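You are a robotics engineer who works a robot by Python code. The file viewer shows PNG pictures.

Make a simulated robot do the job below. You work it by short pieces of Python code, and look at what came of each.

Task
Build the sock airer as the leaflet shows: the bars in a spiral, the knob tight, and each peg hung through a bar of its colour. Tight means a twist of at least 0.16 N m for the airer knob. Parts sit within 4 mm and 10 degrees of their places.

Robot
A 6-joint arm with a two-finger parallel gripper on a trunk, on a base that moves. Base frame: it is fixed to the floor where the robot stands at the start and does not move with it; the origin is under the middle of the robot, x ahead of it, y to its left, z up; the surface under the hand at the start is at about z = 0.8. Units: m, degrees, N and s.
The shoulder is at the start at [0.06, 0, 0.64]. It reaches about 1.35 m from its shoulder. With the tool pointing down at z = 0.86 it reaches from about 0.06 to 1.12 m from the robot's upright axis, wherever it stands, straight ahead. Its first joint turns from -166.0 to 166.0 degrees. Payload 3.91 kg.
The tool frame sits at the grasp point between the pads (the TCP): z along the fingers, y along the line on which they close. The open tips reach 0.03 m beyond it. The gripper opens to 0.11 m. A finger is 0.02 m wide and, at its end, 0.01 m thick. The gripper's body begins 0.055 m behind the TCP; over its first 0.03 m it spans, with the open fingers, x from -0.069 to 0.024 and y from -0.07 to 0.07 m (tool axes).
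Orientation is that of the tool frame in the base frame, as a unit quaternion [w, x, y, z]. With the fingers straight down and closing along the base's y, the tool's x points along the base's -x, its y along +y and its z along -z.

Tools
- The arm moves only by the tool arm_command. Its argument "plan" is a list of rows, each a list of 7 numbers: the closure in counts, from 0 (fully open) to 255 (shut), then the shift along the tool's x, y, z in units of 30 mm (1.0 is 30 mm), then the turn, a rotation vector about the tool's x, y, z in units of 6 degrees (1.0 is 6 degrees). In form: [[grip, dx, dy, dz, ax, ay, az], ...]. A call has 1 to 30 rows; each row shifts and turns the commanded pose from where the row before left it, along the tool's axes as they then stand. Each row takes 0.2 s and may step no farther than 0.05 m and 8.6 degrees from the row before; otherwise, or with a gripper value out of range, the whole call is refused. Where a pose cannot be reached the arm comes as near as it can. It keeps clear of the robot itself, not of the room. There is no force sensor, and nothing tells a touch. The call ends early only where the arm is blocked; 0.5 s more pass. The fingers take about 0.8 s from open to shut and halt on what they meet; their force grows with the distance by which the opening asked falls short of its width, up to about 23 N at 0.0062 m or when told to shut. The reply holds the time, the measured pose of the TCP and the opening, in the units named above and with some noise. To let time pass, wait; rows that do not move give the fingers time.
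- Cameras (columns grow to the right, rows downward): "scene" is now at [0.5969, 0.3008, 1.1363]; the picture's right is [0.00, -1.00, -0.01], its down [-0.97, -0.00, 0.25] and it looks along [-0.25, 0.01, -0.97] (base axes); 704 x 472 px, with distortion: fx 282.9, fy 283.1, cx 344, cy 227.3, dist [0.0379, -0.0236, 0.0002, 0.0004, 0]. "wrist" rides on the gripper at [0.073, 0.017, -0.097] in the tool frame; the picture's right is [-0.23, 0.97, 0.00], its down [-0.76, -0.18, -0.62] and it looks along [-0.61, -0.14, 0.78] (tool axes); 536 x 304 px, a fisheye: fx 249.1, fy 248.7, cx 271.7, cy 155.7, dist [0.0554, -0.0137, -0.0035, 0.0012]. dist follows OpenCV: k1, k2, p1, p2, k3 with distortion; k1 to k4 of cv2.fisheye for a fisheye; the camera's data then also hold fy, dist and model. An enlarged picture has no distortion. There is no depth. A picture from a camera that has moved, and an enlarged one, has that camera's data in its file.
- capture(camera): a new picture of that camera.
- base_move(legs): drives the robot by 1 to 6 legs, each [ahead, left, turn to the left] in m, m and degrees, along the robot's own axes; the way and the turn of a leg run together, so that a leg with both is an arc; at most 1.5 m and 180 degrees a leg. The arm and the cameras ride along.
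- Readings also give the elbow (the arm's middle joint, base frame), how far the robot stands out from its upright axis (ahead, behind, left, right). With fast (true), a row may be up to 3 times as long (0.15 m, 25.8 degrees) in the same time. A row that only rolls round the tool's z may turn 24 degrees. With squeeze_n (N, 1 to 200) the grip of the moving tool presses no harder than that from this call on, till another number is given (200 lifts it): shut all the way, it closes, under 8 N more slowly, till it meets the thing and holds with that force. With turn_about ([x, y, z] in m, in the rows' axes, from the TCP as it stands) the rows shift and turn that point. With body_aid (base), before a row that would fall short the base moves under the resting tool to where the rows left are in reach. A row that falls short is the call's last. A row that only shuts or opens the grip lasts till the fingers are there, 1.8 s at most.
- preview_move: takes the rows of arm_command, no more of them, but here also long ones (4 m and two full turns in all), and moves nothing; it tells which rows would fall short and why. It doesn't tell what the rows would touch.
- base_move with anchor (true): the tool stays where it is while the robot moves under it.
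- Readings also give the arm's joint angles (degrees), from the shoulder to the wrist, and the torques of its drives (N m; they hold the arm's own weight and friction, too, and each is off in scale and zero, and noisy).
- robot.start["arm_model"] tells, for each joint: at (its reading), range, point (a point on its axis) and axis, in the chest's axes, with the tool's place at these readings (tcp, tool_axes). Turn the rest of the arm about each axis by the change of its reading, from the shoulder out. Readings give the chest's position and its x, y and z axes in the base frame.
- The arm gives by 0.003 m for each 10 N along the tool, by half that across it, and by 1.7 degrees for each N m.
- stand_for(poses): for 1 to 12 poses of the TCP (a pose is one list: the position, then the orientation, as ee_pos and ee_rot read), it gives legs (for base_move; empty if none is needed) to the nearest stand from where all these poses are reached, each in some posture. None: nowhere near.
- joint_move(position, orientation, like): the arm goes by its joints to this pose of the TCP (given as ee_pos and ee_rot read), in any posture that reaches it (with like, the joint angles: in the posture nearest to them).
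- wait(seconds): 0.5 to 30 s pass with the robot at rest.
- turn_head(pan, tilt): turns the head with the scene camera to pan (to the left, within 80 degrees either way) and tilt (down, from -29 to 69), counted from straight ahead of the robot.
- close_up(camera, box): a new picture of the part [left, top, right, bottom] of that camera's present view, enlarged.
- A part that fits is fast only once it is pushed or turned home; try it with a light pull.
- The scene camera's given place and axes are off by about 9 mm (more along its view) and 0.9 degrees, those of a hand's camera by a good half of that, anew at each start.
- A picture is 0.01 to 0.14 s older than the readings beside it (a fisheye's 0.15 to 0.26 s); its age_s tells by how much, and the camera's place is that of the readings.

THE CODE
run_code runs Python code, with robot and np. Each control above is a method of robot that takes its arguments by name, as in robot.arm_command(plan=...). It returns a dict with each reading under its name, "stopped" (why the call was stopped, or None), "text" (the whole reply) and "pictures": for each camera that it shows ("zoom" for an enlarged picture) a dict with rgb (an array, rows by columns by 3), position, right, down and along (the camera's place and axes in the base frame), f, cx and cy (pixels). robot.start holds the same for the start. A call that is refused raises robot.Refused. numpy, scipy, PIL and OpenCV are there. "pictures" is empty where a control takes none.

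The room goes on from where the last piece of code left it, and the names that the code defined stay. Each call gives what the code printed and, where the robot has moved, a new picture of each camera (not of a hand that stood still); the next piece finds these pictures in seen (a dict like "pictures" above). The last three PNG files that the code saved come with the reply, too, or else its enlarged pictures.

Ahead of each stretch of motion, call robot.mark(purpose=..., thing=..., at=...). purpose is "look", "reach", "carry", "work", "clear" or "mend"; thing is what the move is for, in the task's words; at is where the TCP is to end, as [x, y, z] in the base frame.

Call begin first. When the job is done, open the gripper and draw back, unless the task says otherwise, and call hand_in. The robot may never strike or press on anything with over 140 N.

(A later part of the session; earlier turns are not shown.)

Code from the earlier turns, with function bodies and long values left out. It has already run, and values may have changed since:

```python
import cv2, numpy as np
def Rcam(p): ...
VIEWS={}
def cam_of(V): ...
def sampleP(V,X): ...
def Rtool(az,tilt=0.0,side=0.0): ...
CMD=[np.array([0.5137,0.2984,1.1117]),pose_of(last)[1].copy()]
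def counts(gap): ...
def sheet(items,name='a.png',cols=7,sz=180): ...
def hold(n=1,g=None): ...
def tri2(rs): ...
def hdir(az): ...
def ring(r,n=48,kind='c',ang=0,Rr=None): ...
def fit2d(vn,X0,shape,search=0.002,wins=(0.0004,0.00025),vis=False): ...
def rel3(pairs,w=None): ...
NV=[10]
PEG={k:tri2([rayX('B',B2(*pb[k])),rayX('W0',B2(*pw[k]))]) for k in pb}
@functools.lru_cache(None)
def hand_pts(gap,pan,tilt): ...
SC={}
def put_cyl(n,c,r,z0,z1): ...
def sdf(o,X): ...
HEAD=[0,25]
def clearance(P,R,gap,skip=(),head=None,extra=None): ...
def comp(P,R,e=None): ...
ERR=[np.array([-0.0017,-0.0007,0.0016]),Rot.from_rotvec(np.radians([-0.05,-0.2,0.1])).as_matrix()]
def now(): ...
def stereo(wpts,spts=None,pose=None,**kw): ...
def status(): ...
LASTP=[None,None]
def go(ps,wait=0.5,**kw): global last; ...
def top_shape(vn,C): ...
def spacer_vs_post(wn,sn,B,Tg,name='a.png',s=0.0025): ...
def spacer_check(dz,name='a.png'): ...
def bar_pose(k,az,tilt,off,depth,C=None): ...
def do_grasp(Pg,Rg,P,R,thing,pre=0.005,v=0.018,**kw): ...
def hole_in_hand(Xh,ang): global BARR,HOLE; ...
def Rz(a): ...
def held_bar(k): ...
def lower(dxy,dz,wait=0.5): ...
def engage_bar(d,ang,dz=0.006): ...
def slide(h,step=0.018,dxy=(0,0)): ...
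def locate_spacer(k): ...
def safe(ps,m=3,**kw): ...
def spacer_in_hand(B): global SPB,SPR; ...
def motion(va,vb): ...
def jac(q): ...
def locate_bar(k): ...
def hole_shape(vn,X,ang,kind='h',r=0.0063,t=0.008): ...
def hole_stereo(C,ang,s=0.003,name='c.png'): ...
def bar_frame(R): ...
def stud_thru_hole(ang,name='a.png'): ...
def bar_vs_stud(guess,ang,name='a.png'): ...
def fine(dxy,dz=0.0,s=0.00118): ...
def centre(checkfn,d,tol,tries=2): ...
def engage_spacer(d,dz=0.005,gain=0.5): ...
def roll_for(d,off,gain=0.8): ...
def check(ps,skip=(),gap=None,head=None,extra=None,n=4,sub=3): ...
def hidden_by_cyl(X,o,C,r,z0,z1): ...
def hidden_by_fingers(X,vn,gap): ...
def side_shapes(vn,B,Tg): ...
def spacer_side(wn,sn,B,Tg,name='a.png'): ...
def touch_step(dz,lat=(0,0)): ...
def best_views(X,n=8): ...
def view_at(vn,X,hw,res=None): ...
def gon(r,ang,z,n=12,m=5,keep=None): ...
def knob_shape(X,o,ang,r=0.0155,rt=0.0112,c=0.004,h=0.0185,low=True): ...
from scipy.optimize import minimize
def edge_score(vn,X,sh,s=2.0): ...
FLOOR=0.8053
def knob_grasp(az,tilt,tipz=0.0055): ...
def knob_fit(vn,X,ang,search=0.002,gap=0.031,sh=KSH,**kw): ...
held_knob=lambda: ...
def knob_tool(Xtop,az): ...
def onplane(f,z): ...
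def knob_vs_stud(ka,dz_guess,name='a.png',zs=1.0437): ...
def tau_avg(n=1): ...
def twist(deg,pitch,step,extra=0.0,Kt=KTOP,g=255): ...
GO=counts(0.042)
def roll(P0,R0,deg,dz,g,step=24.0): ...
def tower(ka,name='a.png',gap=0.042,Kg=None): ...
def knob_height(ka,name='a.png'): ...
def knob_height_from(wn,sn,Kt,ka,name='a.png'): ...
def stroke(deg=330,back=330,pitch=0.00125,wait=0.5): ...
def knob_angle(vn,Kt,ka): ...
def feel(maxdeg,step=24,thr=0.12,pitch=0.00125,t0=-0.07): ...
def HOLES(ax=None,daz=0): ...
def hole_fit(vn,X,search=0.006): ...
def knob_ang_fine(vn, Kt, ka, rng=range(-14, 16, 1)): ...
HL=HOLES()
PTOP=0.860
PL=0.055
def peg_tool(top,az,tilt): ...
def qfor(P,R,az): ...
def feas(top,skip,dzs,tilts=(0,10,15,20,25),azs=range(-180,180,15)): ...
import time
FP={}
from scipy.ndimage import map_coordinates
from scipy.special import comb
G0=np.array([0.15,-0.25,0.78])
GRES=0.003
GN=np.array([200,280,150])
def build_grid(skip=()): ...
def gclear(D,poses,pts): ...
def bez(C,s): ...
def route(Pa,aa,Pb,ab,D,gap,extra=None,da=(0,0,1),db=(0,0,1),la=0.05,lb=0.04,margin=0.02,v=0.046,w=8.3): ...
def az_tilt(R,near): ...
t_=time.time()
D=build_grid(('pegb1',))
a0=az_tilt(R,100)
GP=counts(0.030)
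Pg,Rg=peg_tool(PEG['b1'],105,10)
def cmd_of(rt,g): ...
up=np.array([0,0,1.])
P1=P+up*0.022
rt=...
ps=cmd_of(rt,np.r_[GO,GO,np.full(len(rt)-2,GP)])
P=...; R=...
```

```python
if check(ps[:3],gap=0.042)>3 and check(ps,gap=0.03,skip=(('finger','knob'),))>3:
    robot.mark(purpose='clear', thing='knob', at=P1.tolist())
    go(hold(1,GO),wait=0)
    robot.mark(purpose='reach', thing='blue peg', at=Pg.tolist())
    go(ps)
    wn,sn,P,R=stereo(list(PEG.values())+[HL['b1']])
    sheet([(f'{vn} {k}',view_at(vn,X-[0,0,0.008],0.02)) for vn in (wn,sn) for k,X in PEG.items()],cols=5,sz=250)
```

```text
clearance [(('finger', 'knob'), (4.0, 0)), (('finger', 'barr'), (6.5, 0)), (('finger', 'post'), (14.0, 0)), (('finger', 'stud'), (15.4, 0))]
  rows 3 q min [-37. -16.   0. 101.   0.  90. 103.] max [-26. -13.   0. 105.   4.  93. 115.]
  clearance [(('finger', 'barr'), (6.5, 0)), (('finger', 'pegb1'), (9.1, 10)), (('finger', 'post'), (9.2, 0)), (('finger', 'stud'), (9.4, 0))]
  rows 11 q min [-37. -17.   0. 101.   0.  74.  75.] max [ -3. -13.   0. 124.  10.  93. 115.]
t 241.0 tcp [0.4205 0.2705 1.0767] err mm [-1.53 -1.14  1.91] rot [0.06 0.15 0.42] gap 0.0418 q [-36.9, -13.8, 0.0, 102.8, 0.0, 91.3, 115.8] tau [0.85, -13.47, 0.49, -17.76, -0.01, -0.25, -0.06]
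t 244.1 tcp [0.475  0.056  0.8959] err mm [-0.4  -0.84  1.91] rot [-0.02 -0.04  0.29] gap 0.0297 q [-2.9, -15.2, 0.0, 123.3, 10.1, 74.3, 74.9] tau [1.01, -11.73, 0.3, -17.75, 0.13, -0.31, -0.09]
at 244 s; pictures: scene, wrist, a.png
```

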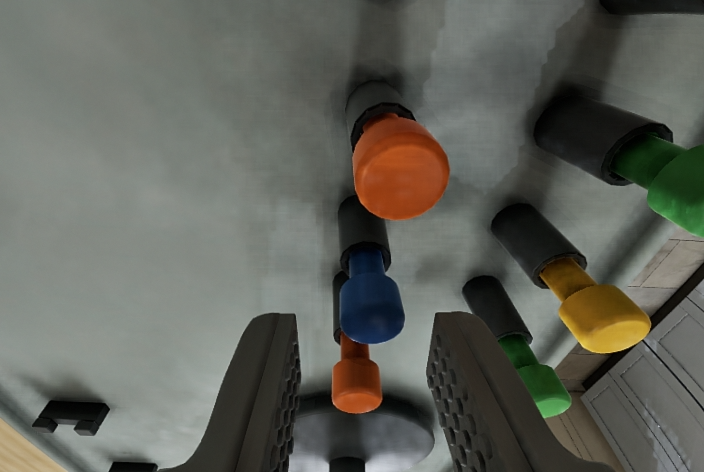

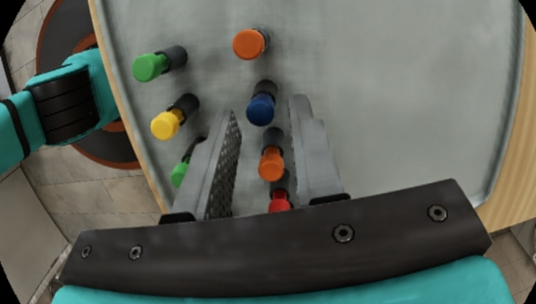

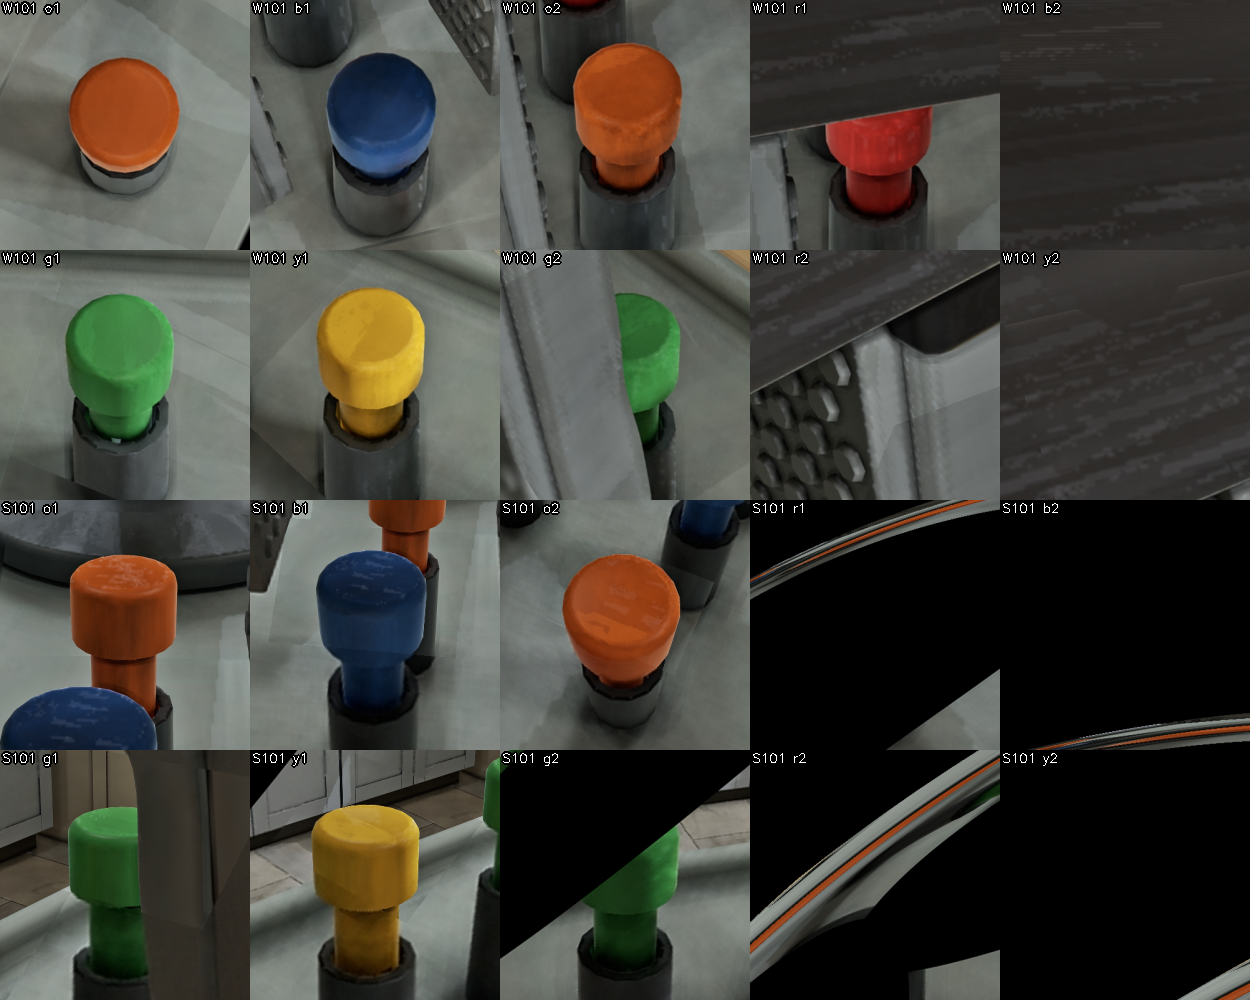

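```python
from scipy.spatial import ConvexHull
def rev_pts(prof,axis=(0,0,1),n=40):
    a=np.asarray(axis,float); a=a/np.linalg.norm(a); e1=np.cross(a,[0,1,0]); e1/=np.linalg.norm(e1); e2=np.cross(a,e1); t=np.arange(n)*2*np.pi/n
    return np.vstack([r*(np.cos(t)[:,None]*e1+np.sin(t)[:,None]*e2)+z*a for r,z in prof])
def hull_shape(pts,o,X,n=80):
    d=X-o; dist=np.linalg.norm(d); d=d/dist; e1=np.cross(d,[0.01,0.02,1]); e1/=np.linalg.norm(e1); e2=np.cross(d,e1)
    Dv=X+pts-o; Dv=Dv*(dist/(Dv@d))[:,None]; p=np.c_[Dv@e1,Dv@e2]; h=p[ConvexHull(p).vertices]; h=np.vstack([h,h[:1]])
    L=np.r_[0,np.cumsum(np.linalg.norm(np.diff(h,axis=0),axis=1))]; s=(np.arange(n)+0.5)*L[-1]/n
    f=lambda s:np.c_[np.interp(s%L[-1],L,h[:,0]),np.interp(s%L[-1],L,h[:,1])]
    q=f(s); t=f(s+0.0003)-f(s-0.0003); t/=np.linalg.norm(t,axis=1,keepdims=True)
    return q[:,:1]*e1+q[:,1:]*e2,t[:,:1]*e1+t[:,1:]*e2
def head_prof(r=0.0085,h=0.011,c=0.0016):
    t=np.linspace(0,np.pi/2,5); return [(r-c+c*np.sin(a),-c+c*np.cos(a)) for a in t]+[(r,-h)]
HP=dict(r=0.0085,h=0.011,c=0.0016)
def head_fit(vn,X,search=0.003,gap=None,axis=(0,0,1),hp=None):
    o=cam_of(VIEWS[vn])['position']; S,T=hull_shape(rev_pts(head_prof(**(hp or HP)),axis),o,X)
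    if gap: k=~hidden_by_fingers(X+S,vn,gap); S,T=S[k],T[k]
    return fit2d(vn,X,(S,T),search=search)
best=[]
for r_ in (0.0083,0.0085,0.0087):
  for h in (0.0105,0.011,0.0115,0.012):
    for c in (0.0012,0.002):
        hp=dict(r=r_,h=h,c=c); best.append((np.mean([head_fit(vn,PEG[k],hp=hp)['inl'] for vn,k in ((sn,'y1'),(sn,'o1'),(wn,'g1'),(sn,'o2'))]),r_,h,c))
print(sorted(best)[::-1][:4]); _,r_,h,c=max(best); HP=dict(r=r_,h=h,c=c)
it=[]; NEW={}
for k in ('o1','b1','o2','g1','y1'):
    fs=[head_fit(vn,PEG[k],gap=0.03) for vn in (wn,sn)]; it+=[(f"{k} {f['inl']:.2f}",f['vis']) for f in fs]
    X=tri2([(f['o'],f['d']) for f in fs]); NEW[k]=X; print(k,X,((X-PEG[k])*1000).round(1))
sheet(it,cols=5,sz=260)
```

```text
[(np.float64(0.715625), 0.0085, 0.0105, 0.0012), (np.float64(0.671875), 0.0085, 0.012, 0.002), (np.float64(0.66875), 0.0085, 0.011, 0.002), (np.float64(0.640625), 0.0085, 0.0105, 0.002)]
o1 [0.4642 0.0992 0.8611] [-0.4 -0.4  1.1]
b1 [0.4717 0.0601 0.8612] [-0.7 -0.3  1.2]
o2 [0.4792 0.0214 0.8618] [-0.1 -1.1  1.8]
Traceback (most recent call last):
  File "code145", line 27, in <module>
    fs=[head_fit(vn,PEG[k],gap=0.03) for vn in (wn,sn)]; it+=[(f"{k} {f['inl']:.2f}",f['vis']) for f in fs]
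        ~~~~~~~~^^^^^^^^^^^^^^^^^^^^
  File "code145", line 18, in head_fit
    return fit2d(vn,X,(S,T),search=search)
  File "code51", line 13, in fit2d
    hw=round((np.abs(p).max()+search+0.001)/res)*res
              ~~~~~~~~~~~~~^^
ValueError: zero-size array to reduction operation maximum which has no identity
at 244 s; pictures: none, as the robot has not moved
```

```python
HP=dict(r=0.0085,h=0.011,c=0.0015)
it=[]
for k in ('o1','b1','o2','y1'):
    fs=[head_fit(vn,PEG[k]+[0,0,0.001]) for vn in (wn,sn)]; it+=[(f"{k} {f['inl']:.2f}",f['vis']) for f in fs]
    X=tri2([(f['o'],f['d']) for f in fs]); NEW[k]=X; print(k,X,((X-PEG[k])*1000).round(1))
f=head_fit(wn,PEG['g1']+[0,0,0.001]); NEW['g1']=onplane(f,0.8612); print('g1',NEW['g1'])
sheet(it,cols=4,sz=260)
PTOP=0.8608
Pg,Rg=peg_tool(NEW['b1'],105,10)
for k in PEG:
    PEG[k]=np.r_[NEW.get(k,PEG[k])[:2],PTOP]; put_cyl('peg'+k,PEG[k],0.009,FLOOR,PTOP)
do_grasp(Pg,Rg,P,R,'blue peg',pre=0.004)
last=robot.wait(seconds=0.5); status()
Pgr,Rgr=now()
wn,sn,P,R=stereo([NEW['b1']],[NEW['b1'],NEW['b1']-[0,0,0.015],NEW['b1']-[0,0,0.028]],pose=(Pgr,Rgr))
sheet([(vn,view_at(vn,NEW['b1']-[0,0,0.012],0.03)) for vn in (wn,sn)],'b.png',sz=500)
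```

```text
o1 [0.4642 0.0992 0.8612] [-0.4 -0.4  1.2]
b1 [0.4718 0.0602 0.8614] [-0.7 -0.3  1.4]
o2 [0.4791 0.0213 0.8619] [-0.2 -1.1  1.9]
y1 [0.4084 0.0482 0.8614] [-1.  -1.7  1.4]
g1 [0.4001 0.0871 0.8612]
t 245.4 tcp [0.4736 0.0548 0.8824] err mm [ 0.23 -1.86  2.15] rot [ 0.05 -0.41  0.35] gap 0.0159 q [-2.7, -15.2, 0.0, 124.7, 10.3, 72.5, 74.4] tau [1.04, -11.52, 0.16, -17.53, 0.19, -0.35, -0.12]
  off aim mm [ 0.63 -1.02  0.24]
t 245.9 tcp [0.4736 0.0548 0.8824] err mm [ 0.26 -1.86  2.13] rot [ 0.05 -0.41  0.35] gap 0.0159 q [-2.7, -15.2, 0.0, 124.7, 10.3, 72.5, 74.4] tau [1.05, -11.87, 0.44, -17.74, 0.15, -0.34, -0.07]
at 246 s; pictures: scene, wrist, a.png, b.png
```

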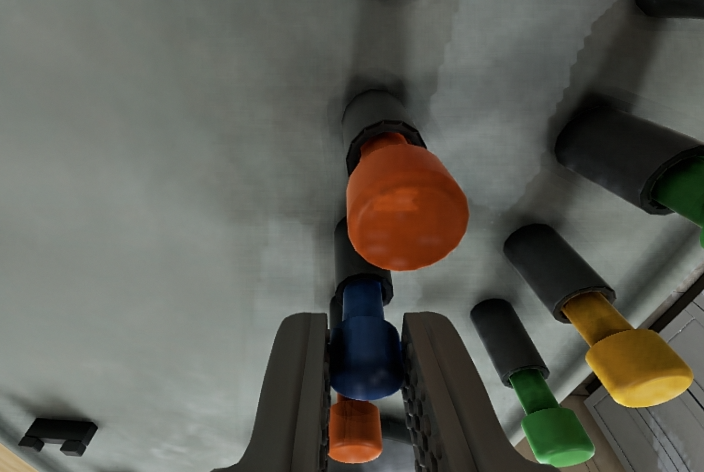

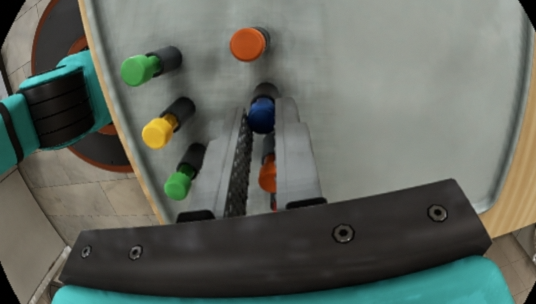

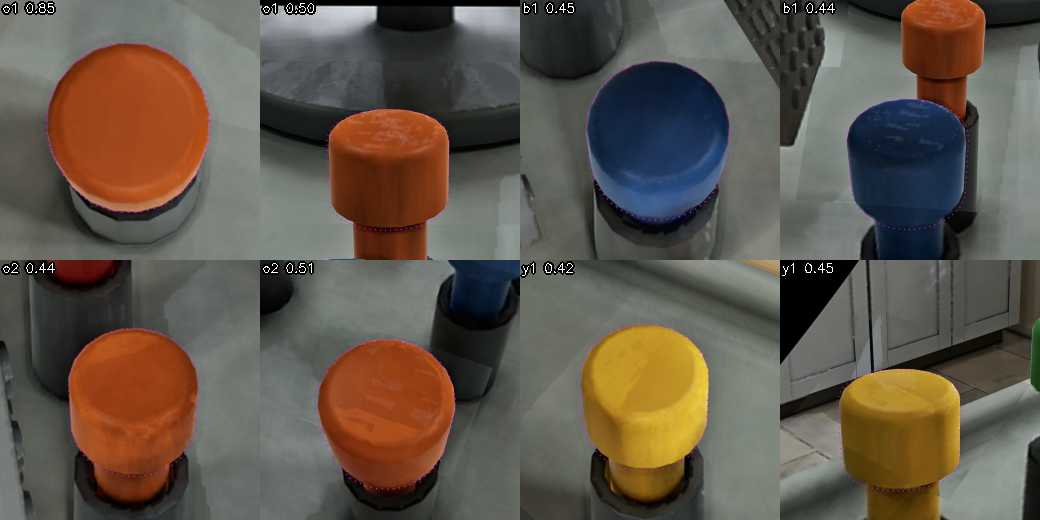

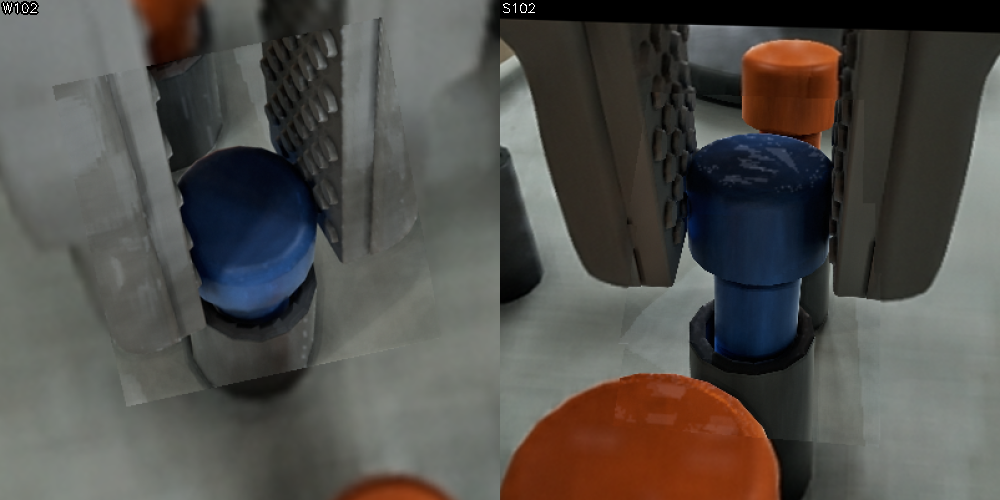

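```python
HP=dict(r=0.0085,h=0.0105,c=0.0012)
ST={}
def in_hand(top,P,R):
    t=R.T@(top-P); t[1]=0; ST['top']=t; ST['ax']=R.T@up; ST['ax'][1]=0
    print('  peg top in tool',(t*1000).round(1))
def held_peg():
    return ST['top']+np.vstack([rev_pts([(0.0085,0),(0.0085,-0.0105)],ST['ax'],12),rev_pts([(0.0055,-z) for z in np.linspace(0.012,PL,9)],ST['ax'],10)])
def tube_only(k): SC.pop('peg'+k,None); put_cyl('tube'+k,PEG[k],0.009,FLOOR,0.8355)
def plan_carry(k,hk,ab,hover=0.004,margin=0.02,lift=0.04):
    tube_only(k); D=build_grid(); P,R=LASTP; aa=az_tilt(R,ST['az']); Rb=Rtool(*ab)
    Pb=HL[hk]+up*(hover+PL)-Rb@ST['top']; P1=P+up*lift
    rt=route(P1,(aa[0],ab[1]),Pb+up*0.012,ab,D,0.017,extra=held_peg(),la=0.03,lb=0.02,margin=margin)
    rt=rt[:-1]+[(Pb+up*0.008,Rb),(Pb,Rb)]
    ps=[(CMD[0]+up*0.014,CMD[1].copy(),255),(CMD[0]+up*lift,CMD[1].copy(),255)]+cmd_of(rt,255)
    ok=safe(ps,m=2,gap=0.017,extra=held_peg(),skip=(('held','tube'+k),('held','floor')))
    ST['az']=ab[0]; ST['tilt']=ab[1]; ST['hk']=hk; ST['end']=Pb-up*(hover+PL-0.012)
    return ps if ok else None
PL=0.0555; ST['az']=105
in_hand(NEW['b1'],Pgr,Rgr)
ERR[0]=np.array([-0.0008,-0.0014,0.0024])
ps=plan_carry('b1','b1',(108,10),hover=0.005)
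print(np.array([p[0] for p in ps]))
if ps:
    robot.mark(purpose='carry', thing='blue peg', at=ST['end'].tolist())
    go(ps)
    P,R=now(); top=P+R@ST['top']; tip=top-up*PL
    wn,sn,P,R=stereo([top,tip,HL['b1']],[top,top-up*0.012,top-up*0.03,tip,HL['b1']],pose=(P,R))
    sheet([(vn,view_at(vn,tip+up*0.015,0.035)) for vn in (wn,sn)],sz=650)
```

```text
peg top in tool [ 2.   0.  21.7]
  route 0.12 m, 4 rows, top z 0.996, clearance [16. 26. 19. 17.]
  clearance [(('held', 'barb'), (5.0, 6)), (('held', 'pego1'), (12.2, 3)), (('finger', 'tubeb1'), (18.0, 0)), (('finger', 'pego2'), (19.6, 0))]
  rows 7 q min [-15. -18.   0. 115.  10.  74.  75.] max [ -3. -15.   0. 124.  10.  84.  86.]
[[0.4733 0.0566 0.8943]
 [0.4733 0.0566 0.9203]
 [0.4677 0.0733 0.9493]
 [0.4583 0.0954 0.9748]
 [0.4482 0.1215 0.9933]
 [0.4436 0.137  0.9868]
 [0.4436 0.137  0.9788]]
t 248.2 tcp [0.4425 0.1352 0.9808] err mm [-1.01 -1.76  1.93] rot [ 0.2  -0.1   0.35] gap 0.0159 q [-14.4, -18.4, 0.0, 116.8, 10.2, 82.3, 84.8] tau [1.29, -8.96, 0.52, -17.85, 0.2, -0.35, -0.07]
at 248 s; pictures: scene, wrist, a.png
```

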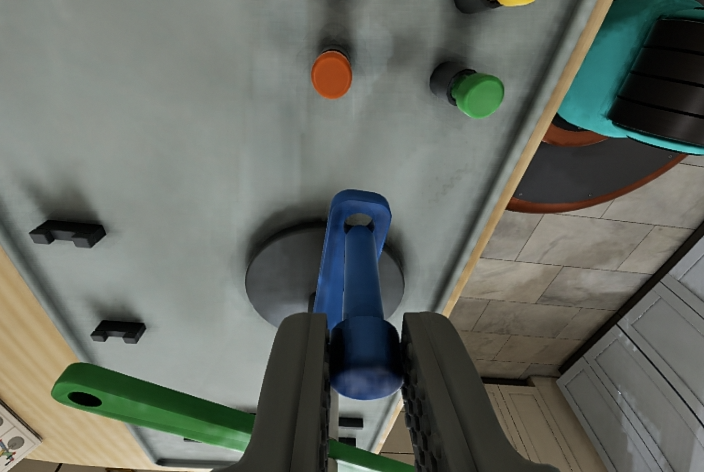

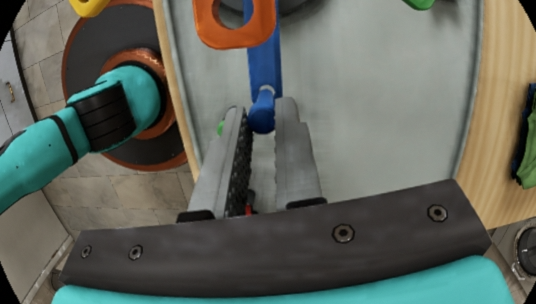

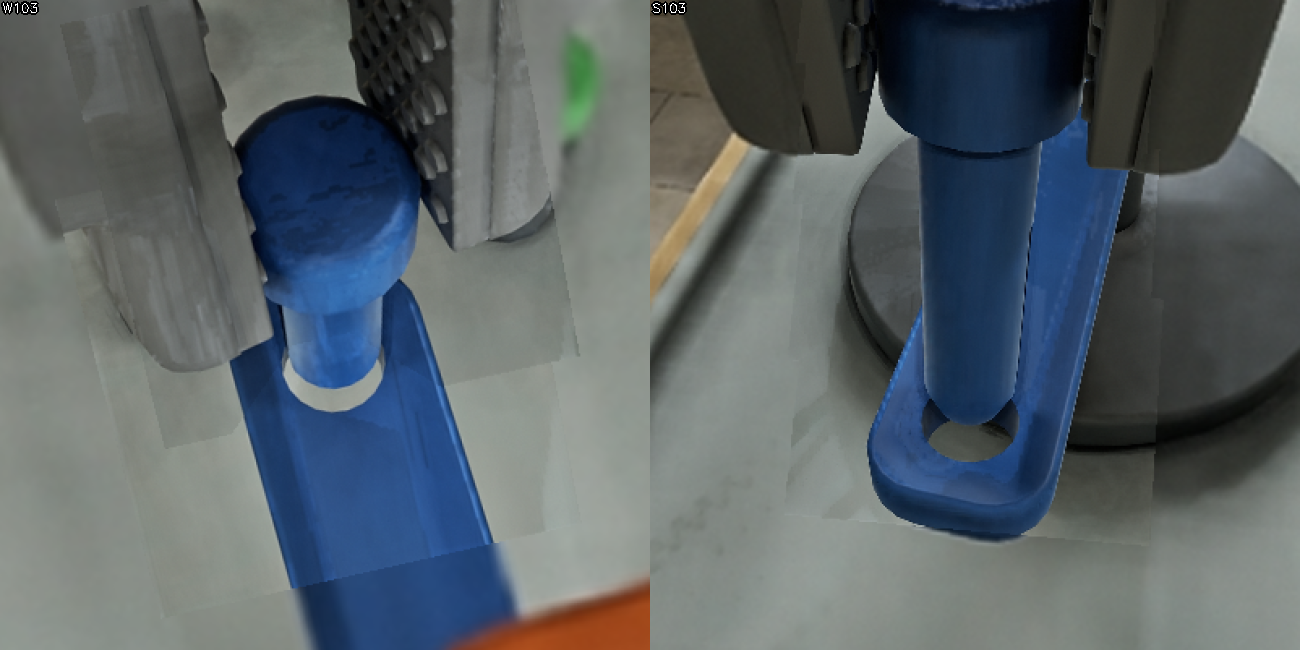

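```python
TP=dict(r=0.0055,c=0.005,rt=0.003)
def tip_fit(vn,X,search=0.003,tp=None,top=None):
    tp=tp or TP; o=cam_of(VIEWS[vn])['position']; Ls=0.03
    S,T=hull_shape(rev_pts([(tp['rt'],0),(tp['r'],tp['c']),(tp['r'],Ls)]),o,X,n=110)
    d=(X-o)/np.linalg.norm(X-o); u=up-d*(up@d); un=np.linalg.norm(u); k=S@u/un<(Ls-0.008)*un
    if top is not None:
        Q=X+S; Q=o+(Q-o)*1.0; k&=~hidden_by_cyl(Q,o,top,0.0092,top[2]-0.0108,top[2])
    k&=~hidden_by_fingers(X+S,vn,0.0175)
    return fit2d(vn,X,(S[k],T[k]),search=search)
best=[]
for r_ in (0.0053,0.0055):
  for c in (0.003,0.004,0.005,0.006,0.008):
    for rt in (0.002,0.003,0.004):
        tp=dict(r=r_,c=c,rt=rt); best.append((tip_fit(sn,tip,tp=tp,top=top)['inl'],r_,c,rt))
print(sorted(best)[::-1][:6]); _,r_,c,rt=max(best); TP=dict(r=r_,c=c,rt=rt)
def peg_vs_hole(wn,sn,top,Xh,name='a.png'):
    tip=top-up*PL
    hf=[head_fit(vn,top,gap=0.0172,search=0.002) for vn in (wn,sn)]; T3=tri2([(f['o'],f['d']) for f in hf])
    tf=[tip_fit(vn,T3-up*PL,top=T3) for vn in (wn,sn)]; X3=tri2([(f['o'],f['d']) for f in tf])
    ho=[]
    for vn,f in zip((wn,sn),tf):
        S,T=ring(0.0061,72); o=f['o']; Xg=Xh+np.r_[0,0,0]
        k=~hidden_by_cyl(Xg+S,o,X3,0.0058,X3[2]+0.002,X3[2]+0.045)&~hidden_by_cyl(Xg+S,o,T3,0.009,T3[2]-0.011,T3[2])&~hidden_by_fingers(Xg+S,vn,0.0175)
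        ho.append(fit2d(vn,Xg,(S[k],T[k]),search=0.003))
    H3=tri2([(f['o'],f['d']) for f in ho])
    sheet([(f"{f['inl']:.2f}",f['vis']) for f in (hf[0],tf[0],ho[0],hf[1],tf[1],ho[1])],name,cols=3,sz=380)
    d=rel3([(dict(X=f['o']+f['d']*((X3-f['o'])@f['d'])),h) for f,h in zip(tf,ho)])
    print('  top',T3,'tip-top mm',((X3-T3)*1000).round(1),'hole',H3,'hole - tip mm',(d*1000).round(2))
    return d,T3,X3,H3
d,T3,X3,H3=peg_vs_hole(wn,sn,top,HL['b1'])
```

```text
[(0.6363636363636364, 0.0055, 0.004, 0.004), (0.5769230769230769, 0.0053, 0.008, 0.002), (0.5555555555555556, 0.0055, 0.005, 0.004), (0.5555555555555556, 0.0053, 0.006, 0.003), (0.5454545454545454, 0.0055, 0.006, 0.004), (0.5272727272727272, 0.0055, 0.008, 0.004)]
  top [0.4412 0.1404 0.9596] tip-top mm [ -1.1  -0.1 -53.3] hole [0.44   0.1403 0.9015] hole - tip mm [-0.13  0.05 -4.87]
at 248 s; pictures: a.png
```

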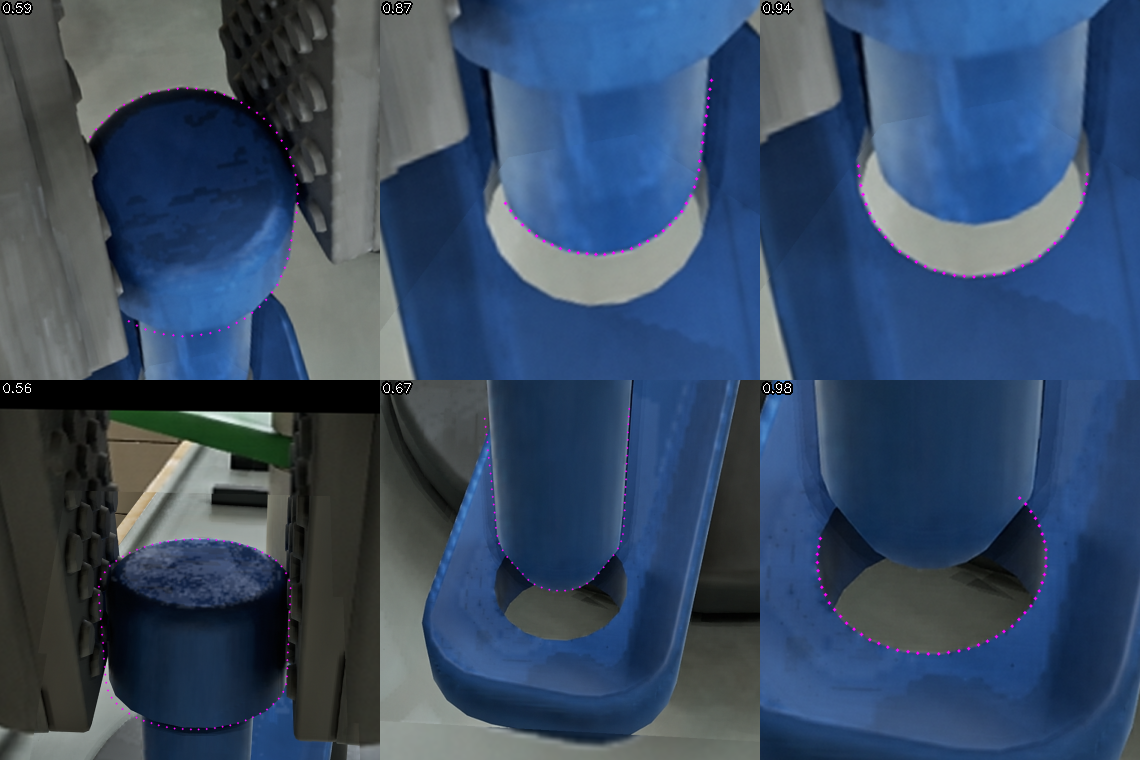

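```python
TP=dict(r=0.0054,c=0.0062,rt=0.0031)
def insert(d,T3,X3,H3,thing):
    hk=ST['hk']; h=T3[2]-0.0105-max(H3[2],HL[hk][2]+0.0005)-0.001; lean=(X3-T3)[:2]*0.4; P0=CMD[0].copy(); R0=CMD[1].copy()
    assert 0.04<h<0.056 and np.linalg.norm(d[:2])<0.004
    ps=[]
    if np.linalg.norm(d[:2])>0.0012: ps.append((P0+np.r_[d[:2]*0.85,-0.001],R0,255))
    for x in (0.005,0.016,0.032,h-0.004,h): ps.append((P0+np.r_[d[:2]*0.85+lean*x/h,-x],R0,255))
    t0=np.array(last['joint torques']); z0=LASTP[0][2]
    go(ps,wait=0); dt=np.array(last['joint torques'])-t0
    print('  down %.1f of %.1f mm, torque change'%((z0-LASTP[0][2])*1000,h*1000),dt.round(1))
    return z0-LASTP[0][2]>h-0.003 and dt[3]<2.0
def peg_hung(hk):
    X=HL[hk]; put_cyl('hung'+hk,X,0.0088,X[2],X[2]+0.0108); put_cyl('stem'+hk,X,0.0062,X[2]-0.046,X[2])
def release(thing):
    robot.mark(purpose='clear', thing=thing, at=(LASTP[0]+up*0.02).tolist())
    go(hold(1,GP),wait=0); peg_hung(ST['hk'])
if insert(d,T3,X3,H3,'blue peg'):
    release('blue peg')
    X=HL['b1']; wn,sn,P,R=stereo([X+up*0.01],[X+up*0.005,X-up*0.02])
    sheet([(vn,view_at(vn,X,0.035)) for vn in (wn,sn)],sz=500)
```

```text
t 249.6 tcp [0.4425 0.1356 0.9335] err mm [-0.5  -1.39  1.35] rot [ 0.23 -0.09  0.34] gap 0.0159 q [-14.4, -17.9, 0.0, 121.4, 10.4, 77.3, 84.0] tau [0.71, -9.95, 0.3, -17.8, 0.09, -0.39, -0.06]
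  down 47.2 of 46.7 mm, torque change [-0.6 -1.  -0.2  0.1 -0.1 -0.   0. ]
t 250.1 tcp [0.4425 0.1354 0.9335] err mm [-0.51 -1.59  1.36] rot [ 0.22 -0.03  0.34] gap 0.0307 q [-14.4, -17.9, 0.0, 121.3, 10.4, 77.3, 84.0] tau [1.06, -8.94, 0.27, -17.86, 0.19, -0.32, -0.05]
at 250 s; pictures: scene, wrist, a.png
```

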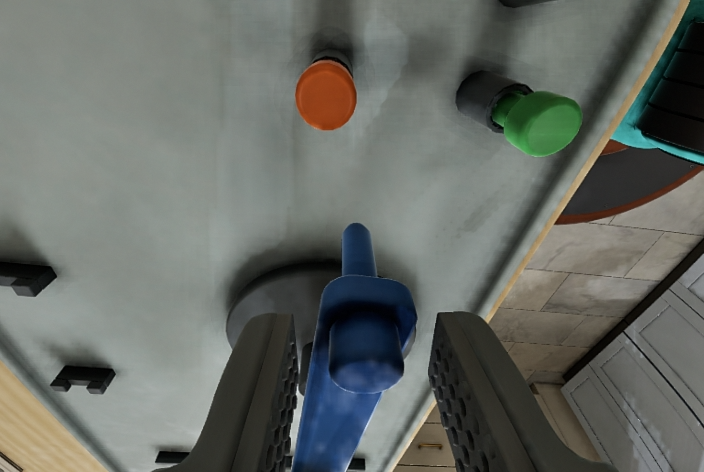

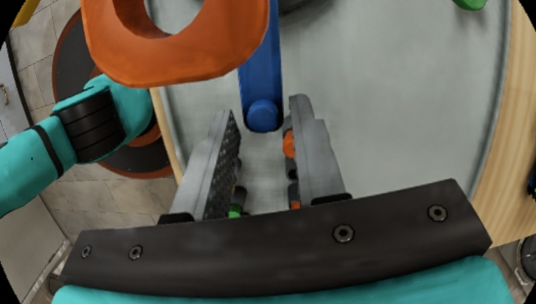

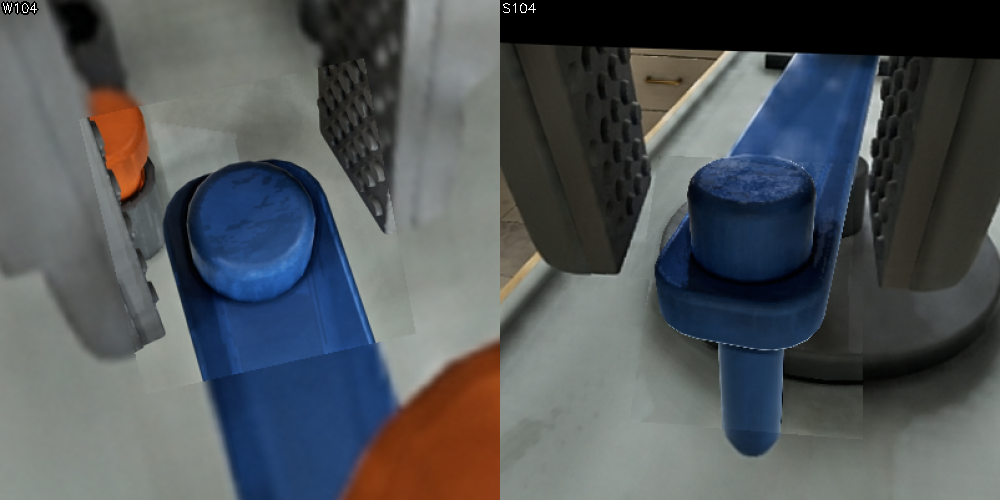

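```python
ERR_RACK=np.array([-0.0001,-0.0015,0.0020]); ERR_TOW=np.array([-0.0013,-0.0013,0.0022])
def refine(k):
    """the peg's place from the present pictures, where it shows"""
    wn,sn,P,R=stereo([PEG[k]-up*0.004]); fs=[]
    for vn in (wn,sn):
        c=cam_of(VIEWS[vn]); Dv=(PEG[k]-c['position'])@Rcam(c)
        if Dv[2]<0.01 or not VIEWS[vn]['zs']: continue
        f=head_fit(vn,PEG[k],search=0.004); el=-f['d'][2]
        print('  ',vn,'inl %.2f el %.0f'%(f['inl'],np.degrees(np.arcsin(el))),'shift mm',((onplane(f,PTOP)-PEG[k])*1000).round(1))
        if f['inl']>0.55 and el>0.6: fs.append(f)
    if fs:
        X=np.mean([onplane(f,PTOP) for f in fs],0)
        if np.linalg.norm(X-PEG[k])<0.004: PEG[k]=0.7*X+0.3*PEG[k]
NAME=dict(b='blue peg',g='green peg',y='yellow peg',o='orange peg',r='red peg')
def plan_fetch(k,ab,margin=0.02):
    ERR[0]=ERR_RACK.copy(); D=build_grid(('peg'+k,)); P,R=LASTP; aa=(az_tilt(R,ST['az'])[0],ST['tilt'])
    Pg,Rg=peg_tool(PEG[k],*ab); P1=P+up*0.018
    rt=route(P1,aa,Pg+up*0.026,ab,D,0.030,la=0.02,lb=0.03,margin=margin)
    rt=rt[:-1]+[(Pg+up*0.022,Rg),(Pg+up*0.006,Rg),(Pg,Rg),(Pg,Rg)]
    ps=[(CMD[0]+up*0.018,CMD[1].copy(),GP)]+cmd_of(rt,GP)
    ok=safe(ps,m=2,gap=0.030); ST['next']=(k,ab,Pg)
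    return ps+[(ps[-1][0],ps[-1][1],255)] if ok else None
def fetch(ps):
    k,ab,Pg=ST['next']; robot.mark(purpose='reach', thing=NAME[k[0]], at=Pg.tolist())
    go(ps,wait=0); ST['az'],ST['tilt']=ab; P,R=LASTP; print('  off aim mm',((P-Pg)*1000).round(1)); in_hand(PEG[k],P,R)
    assert 0.0145<last['finger_gap']<0.0178
def carry(k,hk,ab,**kw):
    ERR[0]=ERR_TOW.copy(); ps=plan_carry(k,hk,ab,**kw)
    if not ps: return None
    robot.mark(purpose='carry', thing=NAME[k[0]], at=ST['end'].tolist()); go(ps)
    return look_peg()
def look_peg():
    P,R=now(); top=P+R@ST['top']; tip=top-up*PL; X=HL[ST['hk']]
    wn,sn,P,R=stereo([top,tip,X],[top,top-up*0.012,tip+up*0.015,tip,X],pose=(P,R))
    return peg_vs_hole(wn,sn,top,X)
refine('g1')
ps=plan_fetch('g1',(120,10))
if ps:
    fetch(ps); M=carry('g1','g1',(148,10))
```

```text
W105 inl 0.34 el 58 shift mm [4.1 0.5 0. ]
   S105 inl 0.53 el 52 shift mm [1.  1.2 0. ]
  route 0.10 m, 3 rows, top z 0.954, clearance [16. 21. 18.]
  clearance [(('finger', 'barb'), (5.6, 0)), (('finger', 'pegg1'), (5.7, 5)), (('finger', 'hungb1'), (6.1, 0)), (('finger', 'stemb1'), (11.3, 0))]
  rows 7 q min [-15. -22.   0. 120.   9.  76.  66.] max [ -9. -18.   0. 130.  10.  81.  85.]
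t 252.2 tcp [0.4018 0.082  0.8817] err mm [-0.66 -2.61  2.1 ] rot [-0.03 -0.28  0.44] gap 0.0153 q [-8.2, -21.4, 0.0, 129.4, 9.5, 75.7, 65.3] tau [1.29, -6.01, 0.68, -16.43, 0.16, 0.12, -0.09]
  off aim mm [-0.6 -1.1  0.1]
  peg top in tool [ 1.6  0.  21.5]
  route 0.24 m, 6 rows, top z 1.030, clearance [30. 21. 31. 37. 18. 16.]
  clearance [(('held', 'barg'), (4.0, 8)), (('held', 'barb'), (14.4, 4)), (('finger', 'tubeg1'), (16.9, 0)), (('held', 'hungb1'), (17.8, 4))]
  rows 9 q min [-23. -22.   0. 101.   8.  77.  54.] max [ -9.  -5.   0. 128.  10.  91.  67.]
t 255.1 tcp [0.5298 0.2264 1.0153] err mm [-1.84 -1.04  1.37] rot [ 0.11 -0.14  0.43] gap 0.0153 q [-22.6, -5.5, 0.0, 101.9, 8.1, 89.2, 53.8] tau [1.16, -22.98, 0.18, -18.01, 0.1, -0.22, -0.03]
  top [0.5261 0.2296 0.9947] tip-top mm [ -2.2   1.6 -56.9] hole [0.5252 0.229  0.9364] hole - tip mm [ 1.34 -2.21 -1.41]
at 255 s; pictures: scene, wrist, a.png
```

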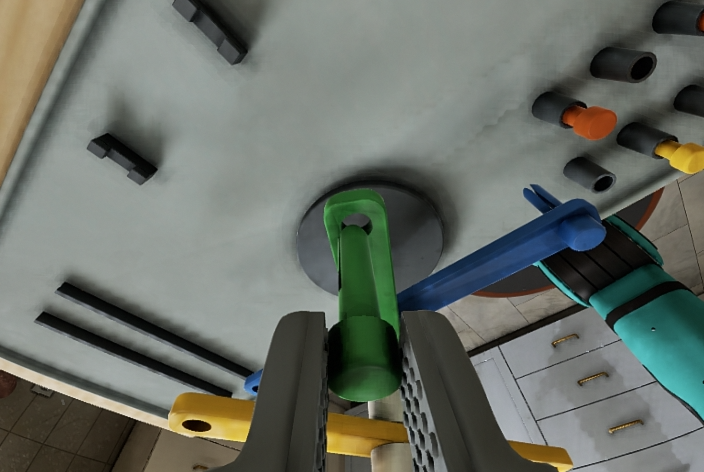

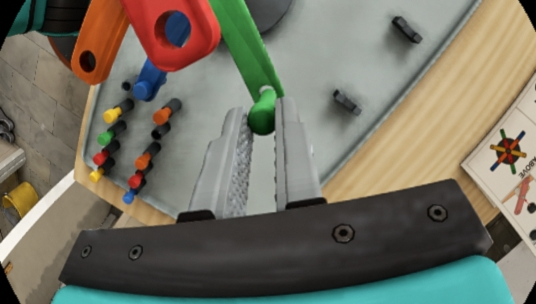

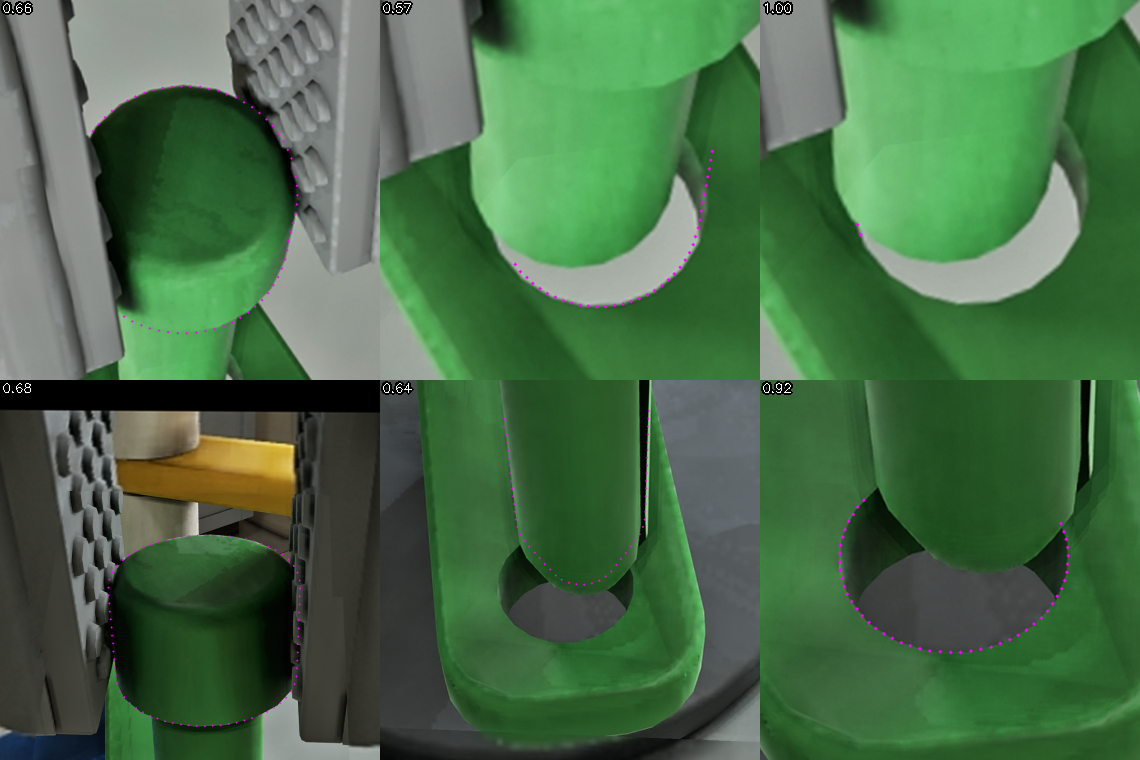

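```python
def sat_of(vn,Q):
    im=sampleP(VIEWS[vn],Q[None]).astype(float)[0]; return (im.max(1)-im.min(1))/(im.max(1)+8)
def tip_fit(vn,X,top,search=0.0035):
    tp=TP; o=cam_of(VIEWS[vn])['position']; Ls=0.03
    def shape(X):
        ax=(top-X)/np.linalg.norm(top-X)
        S,T=hull_shape(rev_pts([(tp['rt'],0),(tp['r'],tp['c']),(tp['r'],Ls)],ax),o,X,n=130)
        d=(X-o)/np.linalg.norm(X-o); u=ax-d*(ax@d); un=np.linalg.norm(u); k=S@u/un<(Ls-0.012)*un
        k&=~hidden_by_cyl(X+S,o,top,0.0090,top[2]-0.0108,top[2])&~hidden_by_fingers(X+S,vn,0.018)
        N=np.cross(T,d); N*=np.sign(((S-S.mean(0))*N).sum(1))[:,None]
        return S[k],T[k],N[k]
    S,T,N=shape(X); d=(X-o)/np.linalg.norm(X-o); e1=np.cross(d,up); e1/=np.linalg.norm(e1); e2=np.cross(d,e1)
    s=np.arange(-search,search+1e-9,0.00015); C=(s[:,None,None]*e1+s[None,:,None]*e2).reshape(-1,1,3)
    def col(Q): return sampleP(VIEWS[vn],Q).astype(float)
    a,b=col(X+C+S-N*0.00025),col(X+C+S+N*0.00025); sa,sb=[(m.max(2)-m.min(2))/(m.max(2)+8) for m in (a,b)]
    e=np.sqrt(np.abs(a-b).sum(2)/(a.sum(2)+b.sum(2)+30)); sc=(e*(sa>sb-0.15)*(sa>0.2)+1.0*np.clip(sa-sb,0,0.5)-0.5*(sa<0.2)).mean(1)
    Xn=X+C[sc.argmax(),0]
    for it in range(2):
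        S,T,N=shape(Xn); f=fit2d(vn,Xn,(S,T),search=0); Xn=f['X']
    return f
def hole_fit2(vn,Xg,X3,T3):
    o=cam_of(VIEWS[vn])['position']
    for srch in (0.003,0.0005):
        S,T=ring(0.0061,72)
        k=~hidden_by_cyl(Xg+S,o,X3,0.0056,X3[2]+0.005,X3[2]+0.045)&~hidden_by_cyl(Xg+S,o,X3,0.0035,X3[2],X3[2]+0.01)&~hidden_by_cyl(Xg+S,o,T3,0.009,T3[2]-0.011,T3[2])&~hidden_by_fingers(Xg+S,vn,0.018)
        if k.sum()<12: k=S@(o-Xg)>0
        f=fit2d(vn,Xg,(S[k],T[k]),search=srch); Xg=f['X']
    return f
def peg_vs_hole(wn,sn,top,Xh,name='a.png'):
    hf=[head_fit(vn,top,gap=0.0172,search=0.002) for vn in (wn,sn)]; T3=tri2([(f['o'],f['d']) for f in hf])
    tf=[tip_fit(vn,T3-up*PL,T3) for vn in (wn,sn)]; X3=tri2([(f['o'],f['d']) for f in tf])
    ho=[hole_fit2(vn,Xh,X3,T3) for vn in (wn,sn)]; H3=tri2([(f['o'],f['d']) for f in ho])
    sheet([(f"{f['inl']:.2f}",f['vis']) for f in (hf[0],tf[0],ho[0],hf[1],tf[1],ho[1])],name,cols=3,sz=380)
    prs=[(dict(X=f['o']+f['d']*((X3-f['o'])@f['d'])),h) for f,h in zip(tf,ho)]; d=rel3(prs)
    mis=[round(float(np.linalg.norm(np.cross(a['X']+d-b['o'],b['d']))*1000),2) for a,b in prs]
    print('  top',T3,'tip-top mm',((X3-T3)*1000).round(1),'hole - listed',((H3-Xh)*1000).round(1),'| hole - tip mm',(d*1000).round(2),'misfit',mis)
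    return d,T3,X3,H3
P,R=VIEWS['W%d'%NV[0]]['tool']
M0=peg_vs_hole('W103','S103',top,HL['b1'],'b.png')
M=peg_vs_hole('W%d'%NV[0],'S%d'%NV[0],P+R@ST['top'],HL['g1'])
```

```text
top [0.4412 0.1404 0.9596] tip-top mm [ -1.3  -0.1 -55.7] hole - listed [-1.  -0.7  1.7] | hole - tip mm [ 0.05  0.01 -2.55] misfit [0.07, 0.07]
  top [0.5261 0.2296 0.9947] tip-top mm [ -0.    0.8 -56. ] hole - listed [-0.6 -0.   0.8] | hole - tip mm [-0.81 -1.47 -2.15] misfit [0.03, 0.03]
at 255 s; pictures: b.png, a.png
```

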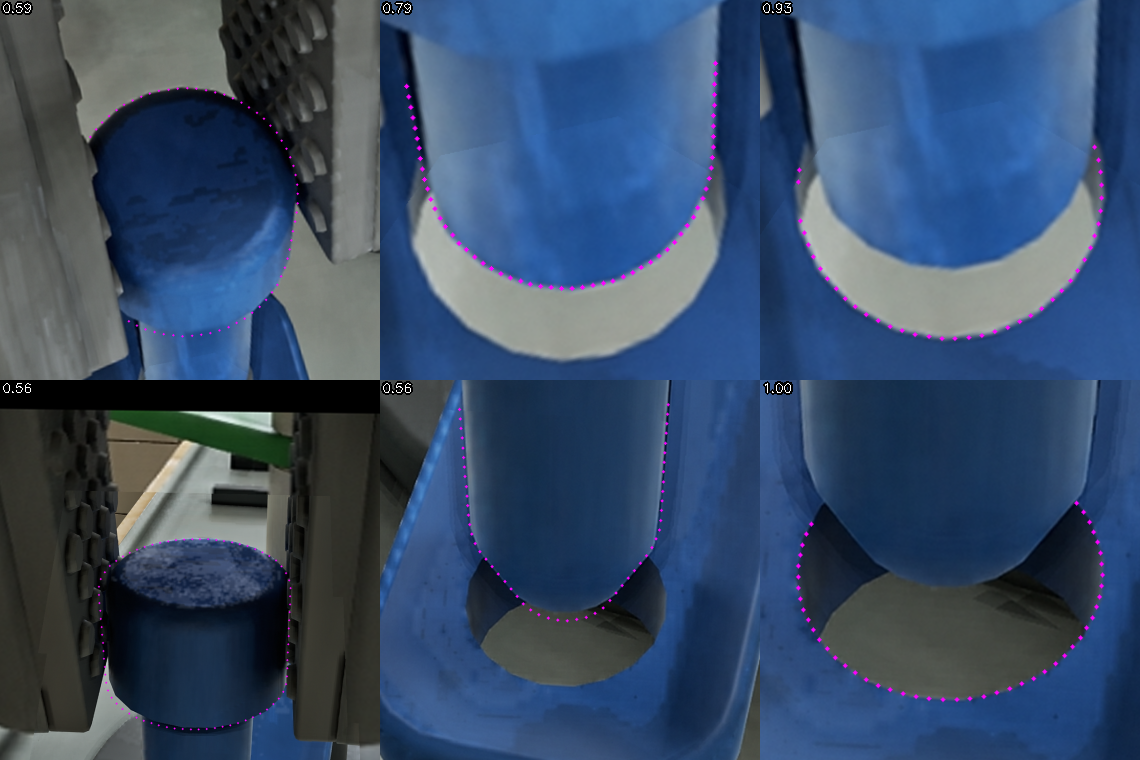

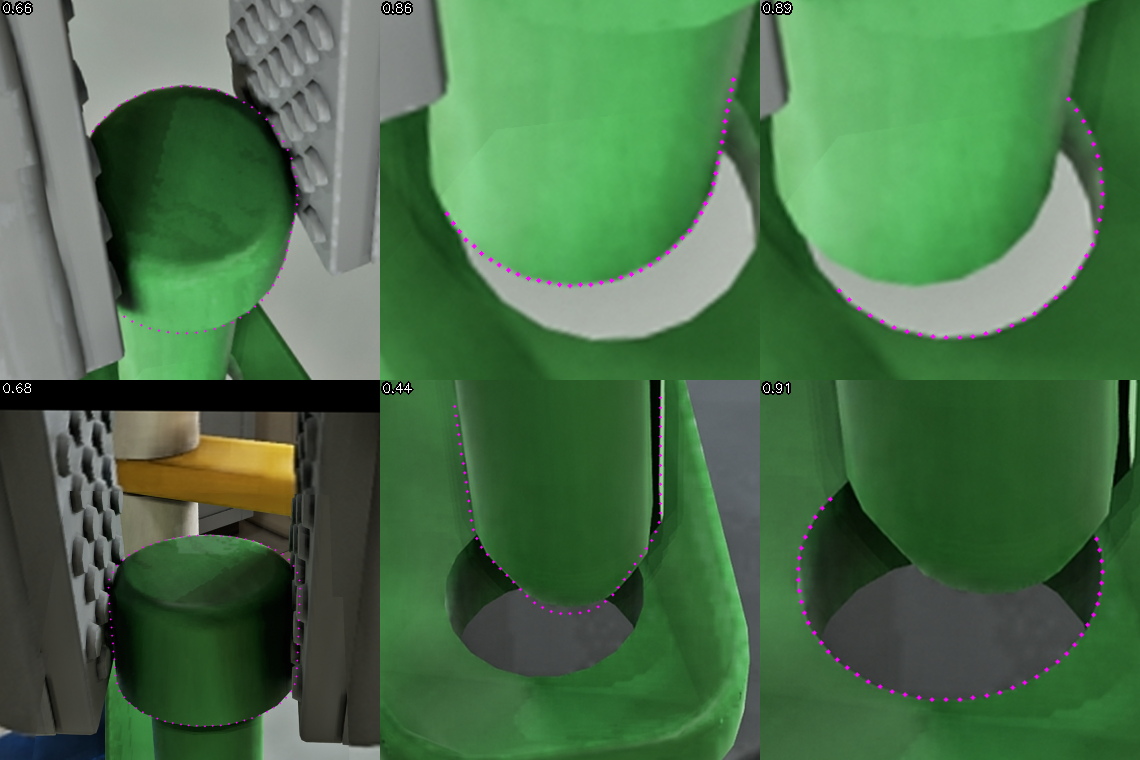

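```python
TP=dict(r=0.0053,c=0.0053,rt=0.0033)
def finish(M):
    hk=ST['hk']
    if insert(*M,NAME[hk[0]]):
        release(NAME[hk[0]])
        X=HL[hk]; wn,sn,P,R=stereo([X+up*0.01],[X+up*0.005,X-up*0.02])
        sheet([(vn,view_at(vn,X,0.035)) for vn in (wn,sn)],'b.png',sz=400); return True
    print('NOT RELEASED'); return False
finish(M)
```

```text
t 256.7 tcp [0.5298 0.2248 0.9687] err mm [-1.2  -1.66  1.47] rot [ 0.14 -0.18  0.45] gap 0.0153 q [-22.4, -5.2, 0.0, 106.6, 8.1, 84.4, 53.0] tau [0.89, -22.82, 0.25, -17.71, 0.09, -0.33, -0.06]
  down 46.6 of 46.7 mm, torque change [-0.3  0.2  0.1  0.3 -0.  -0.1 -0. ]
t 257.3 tcp [0.5302 0.225  0.9685] err mm [-0.74 -1.47  1.26] rot [ 0.06 -0.17  0.42] gap 0.0304 q [-22.4, -5.2, 0.0, 106.5, 8.1, 84.4, 53.0] tau [1.12, -23.0, 0.32, -17.57, 0.13, -0.24, -0.07]
at 257 s; pictures: scene, wrist, b.png
```

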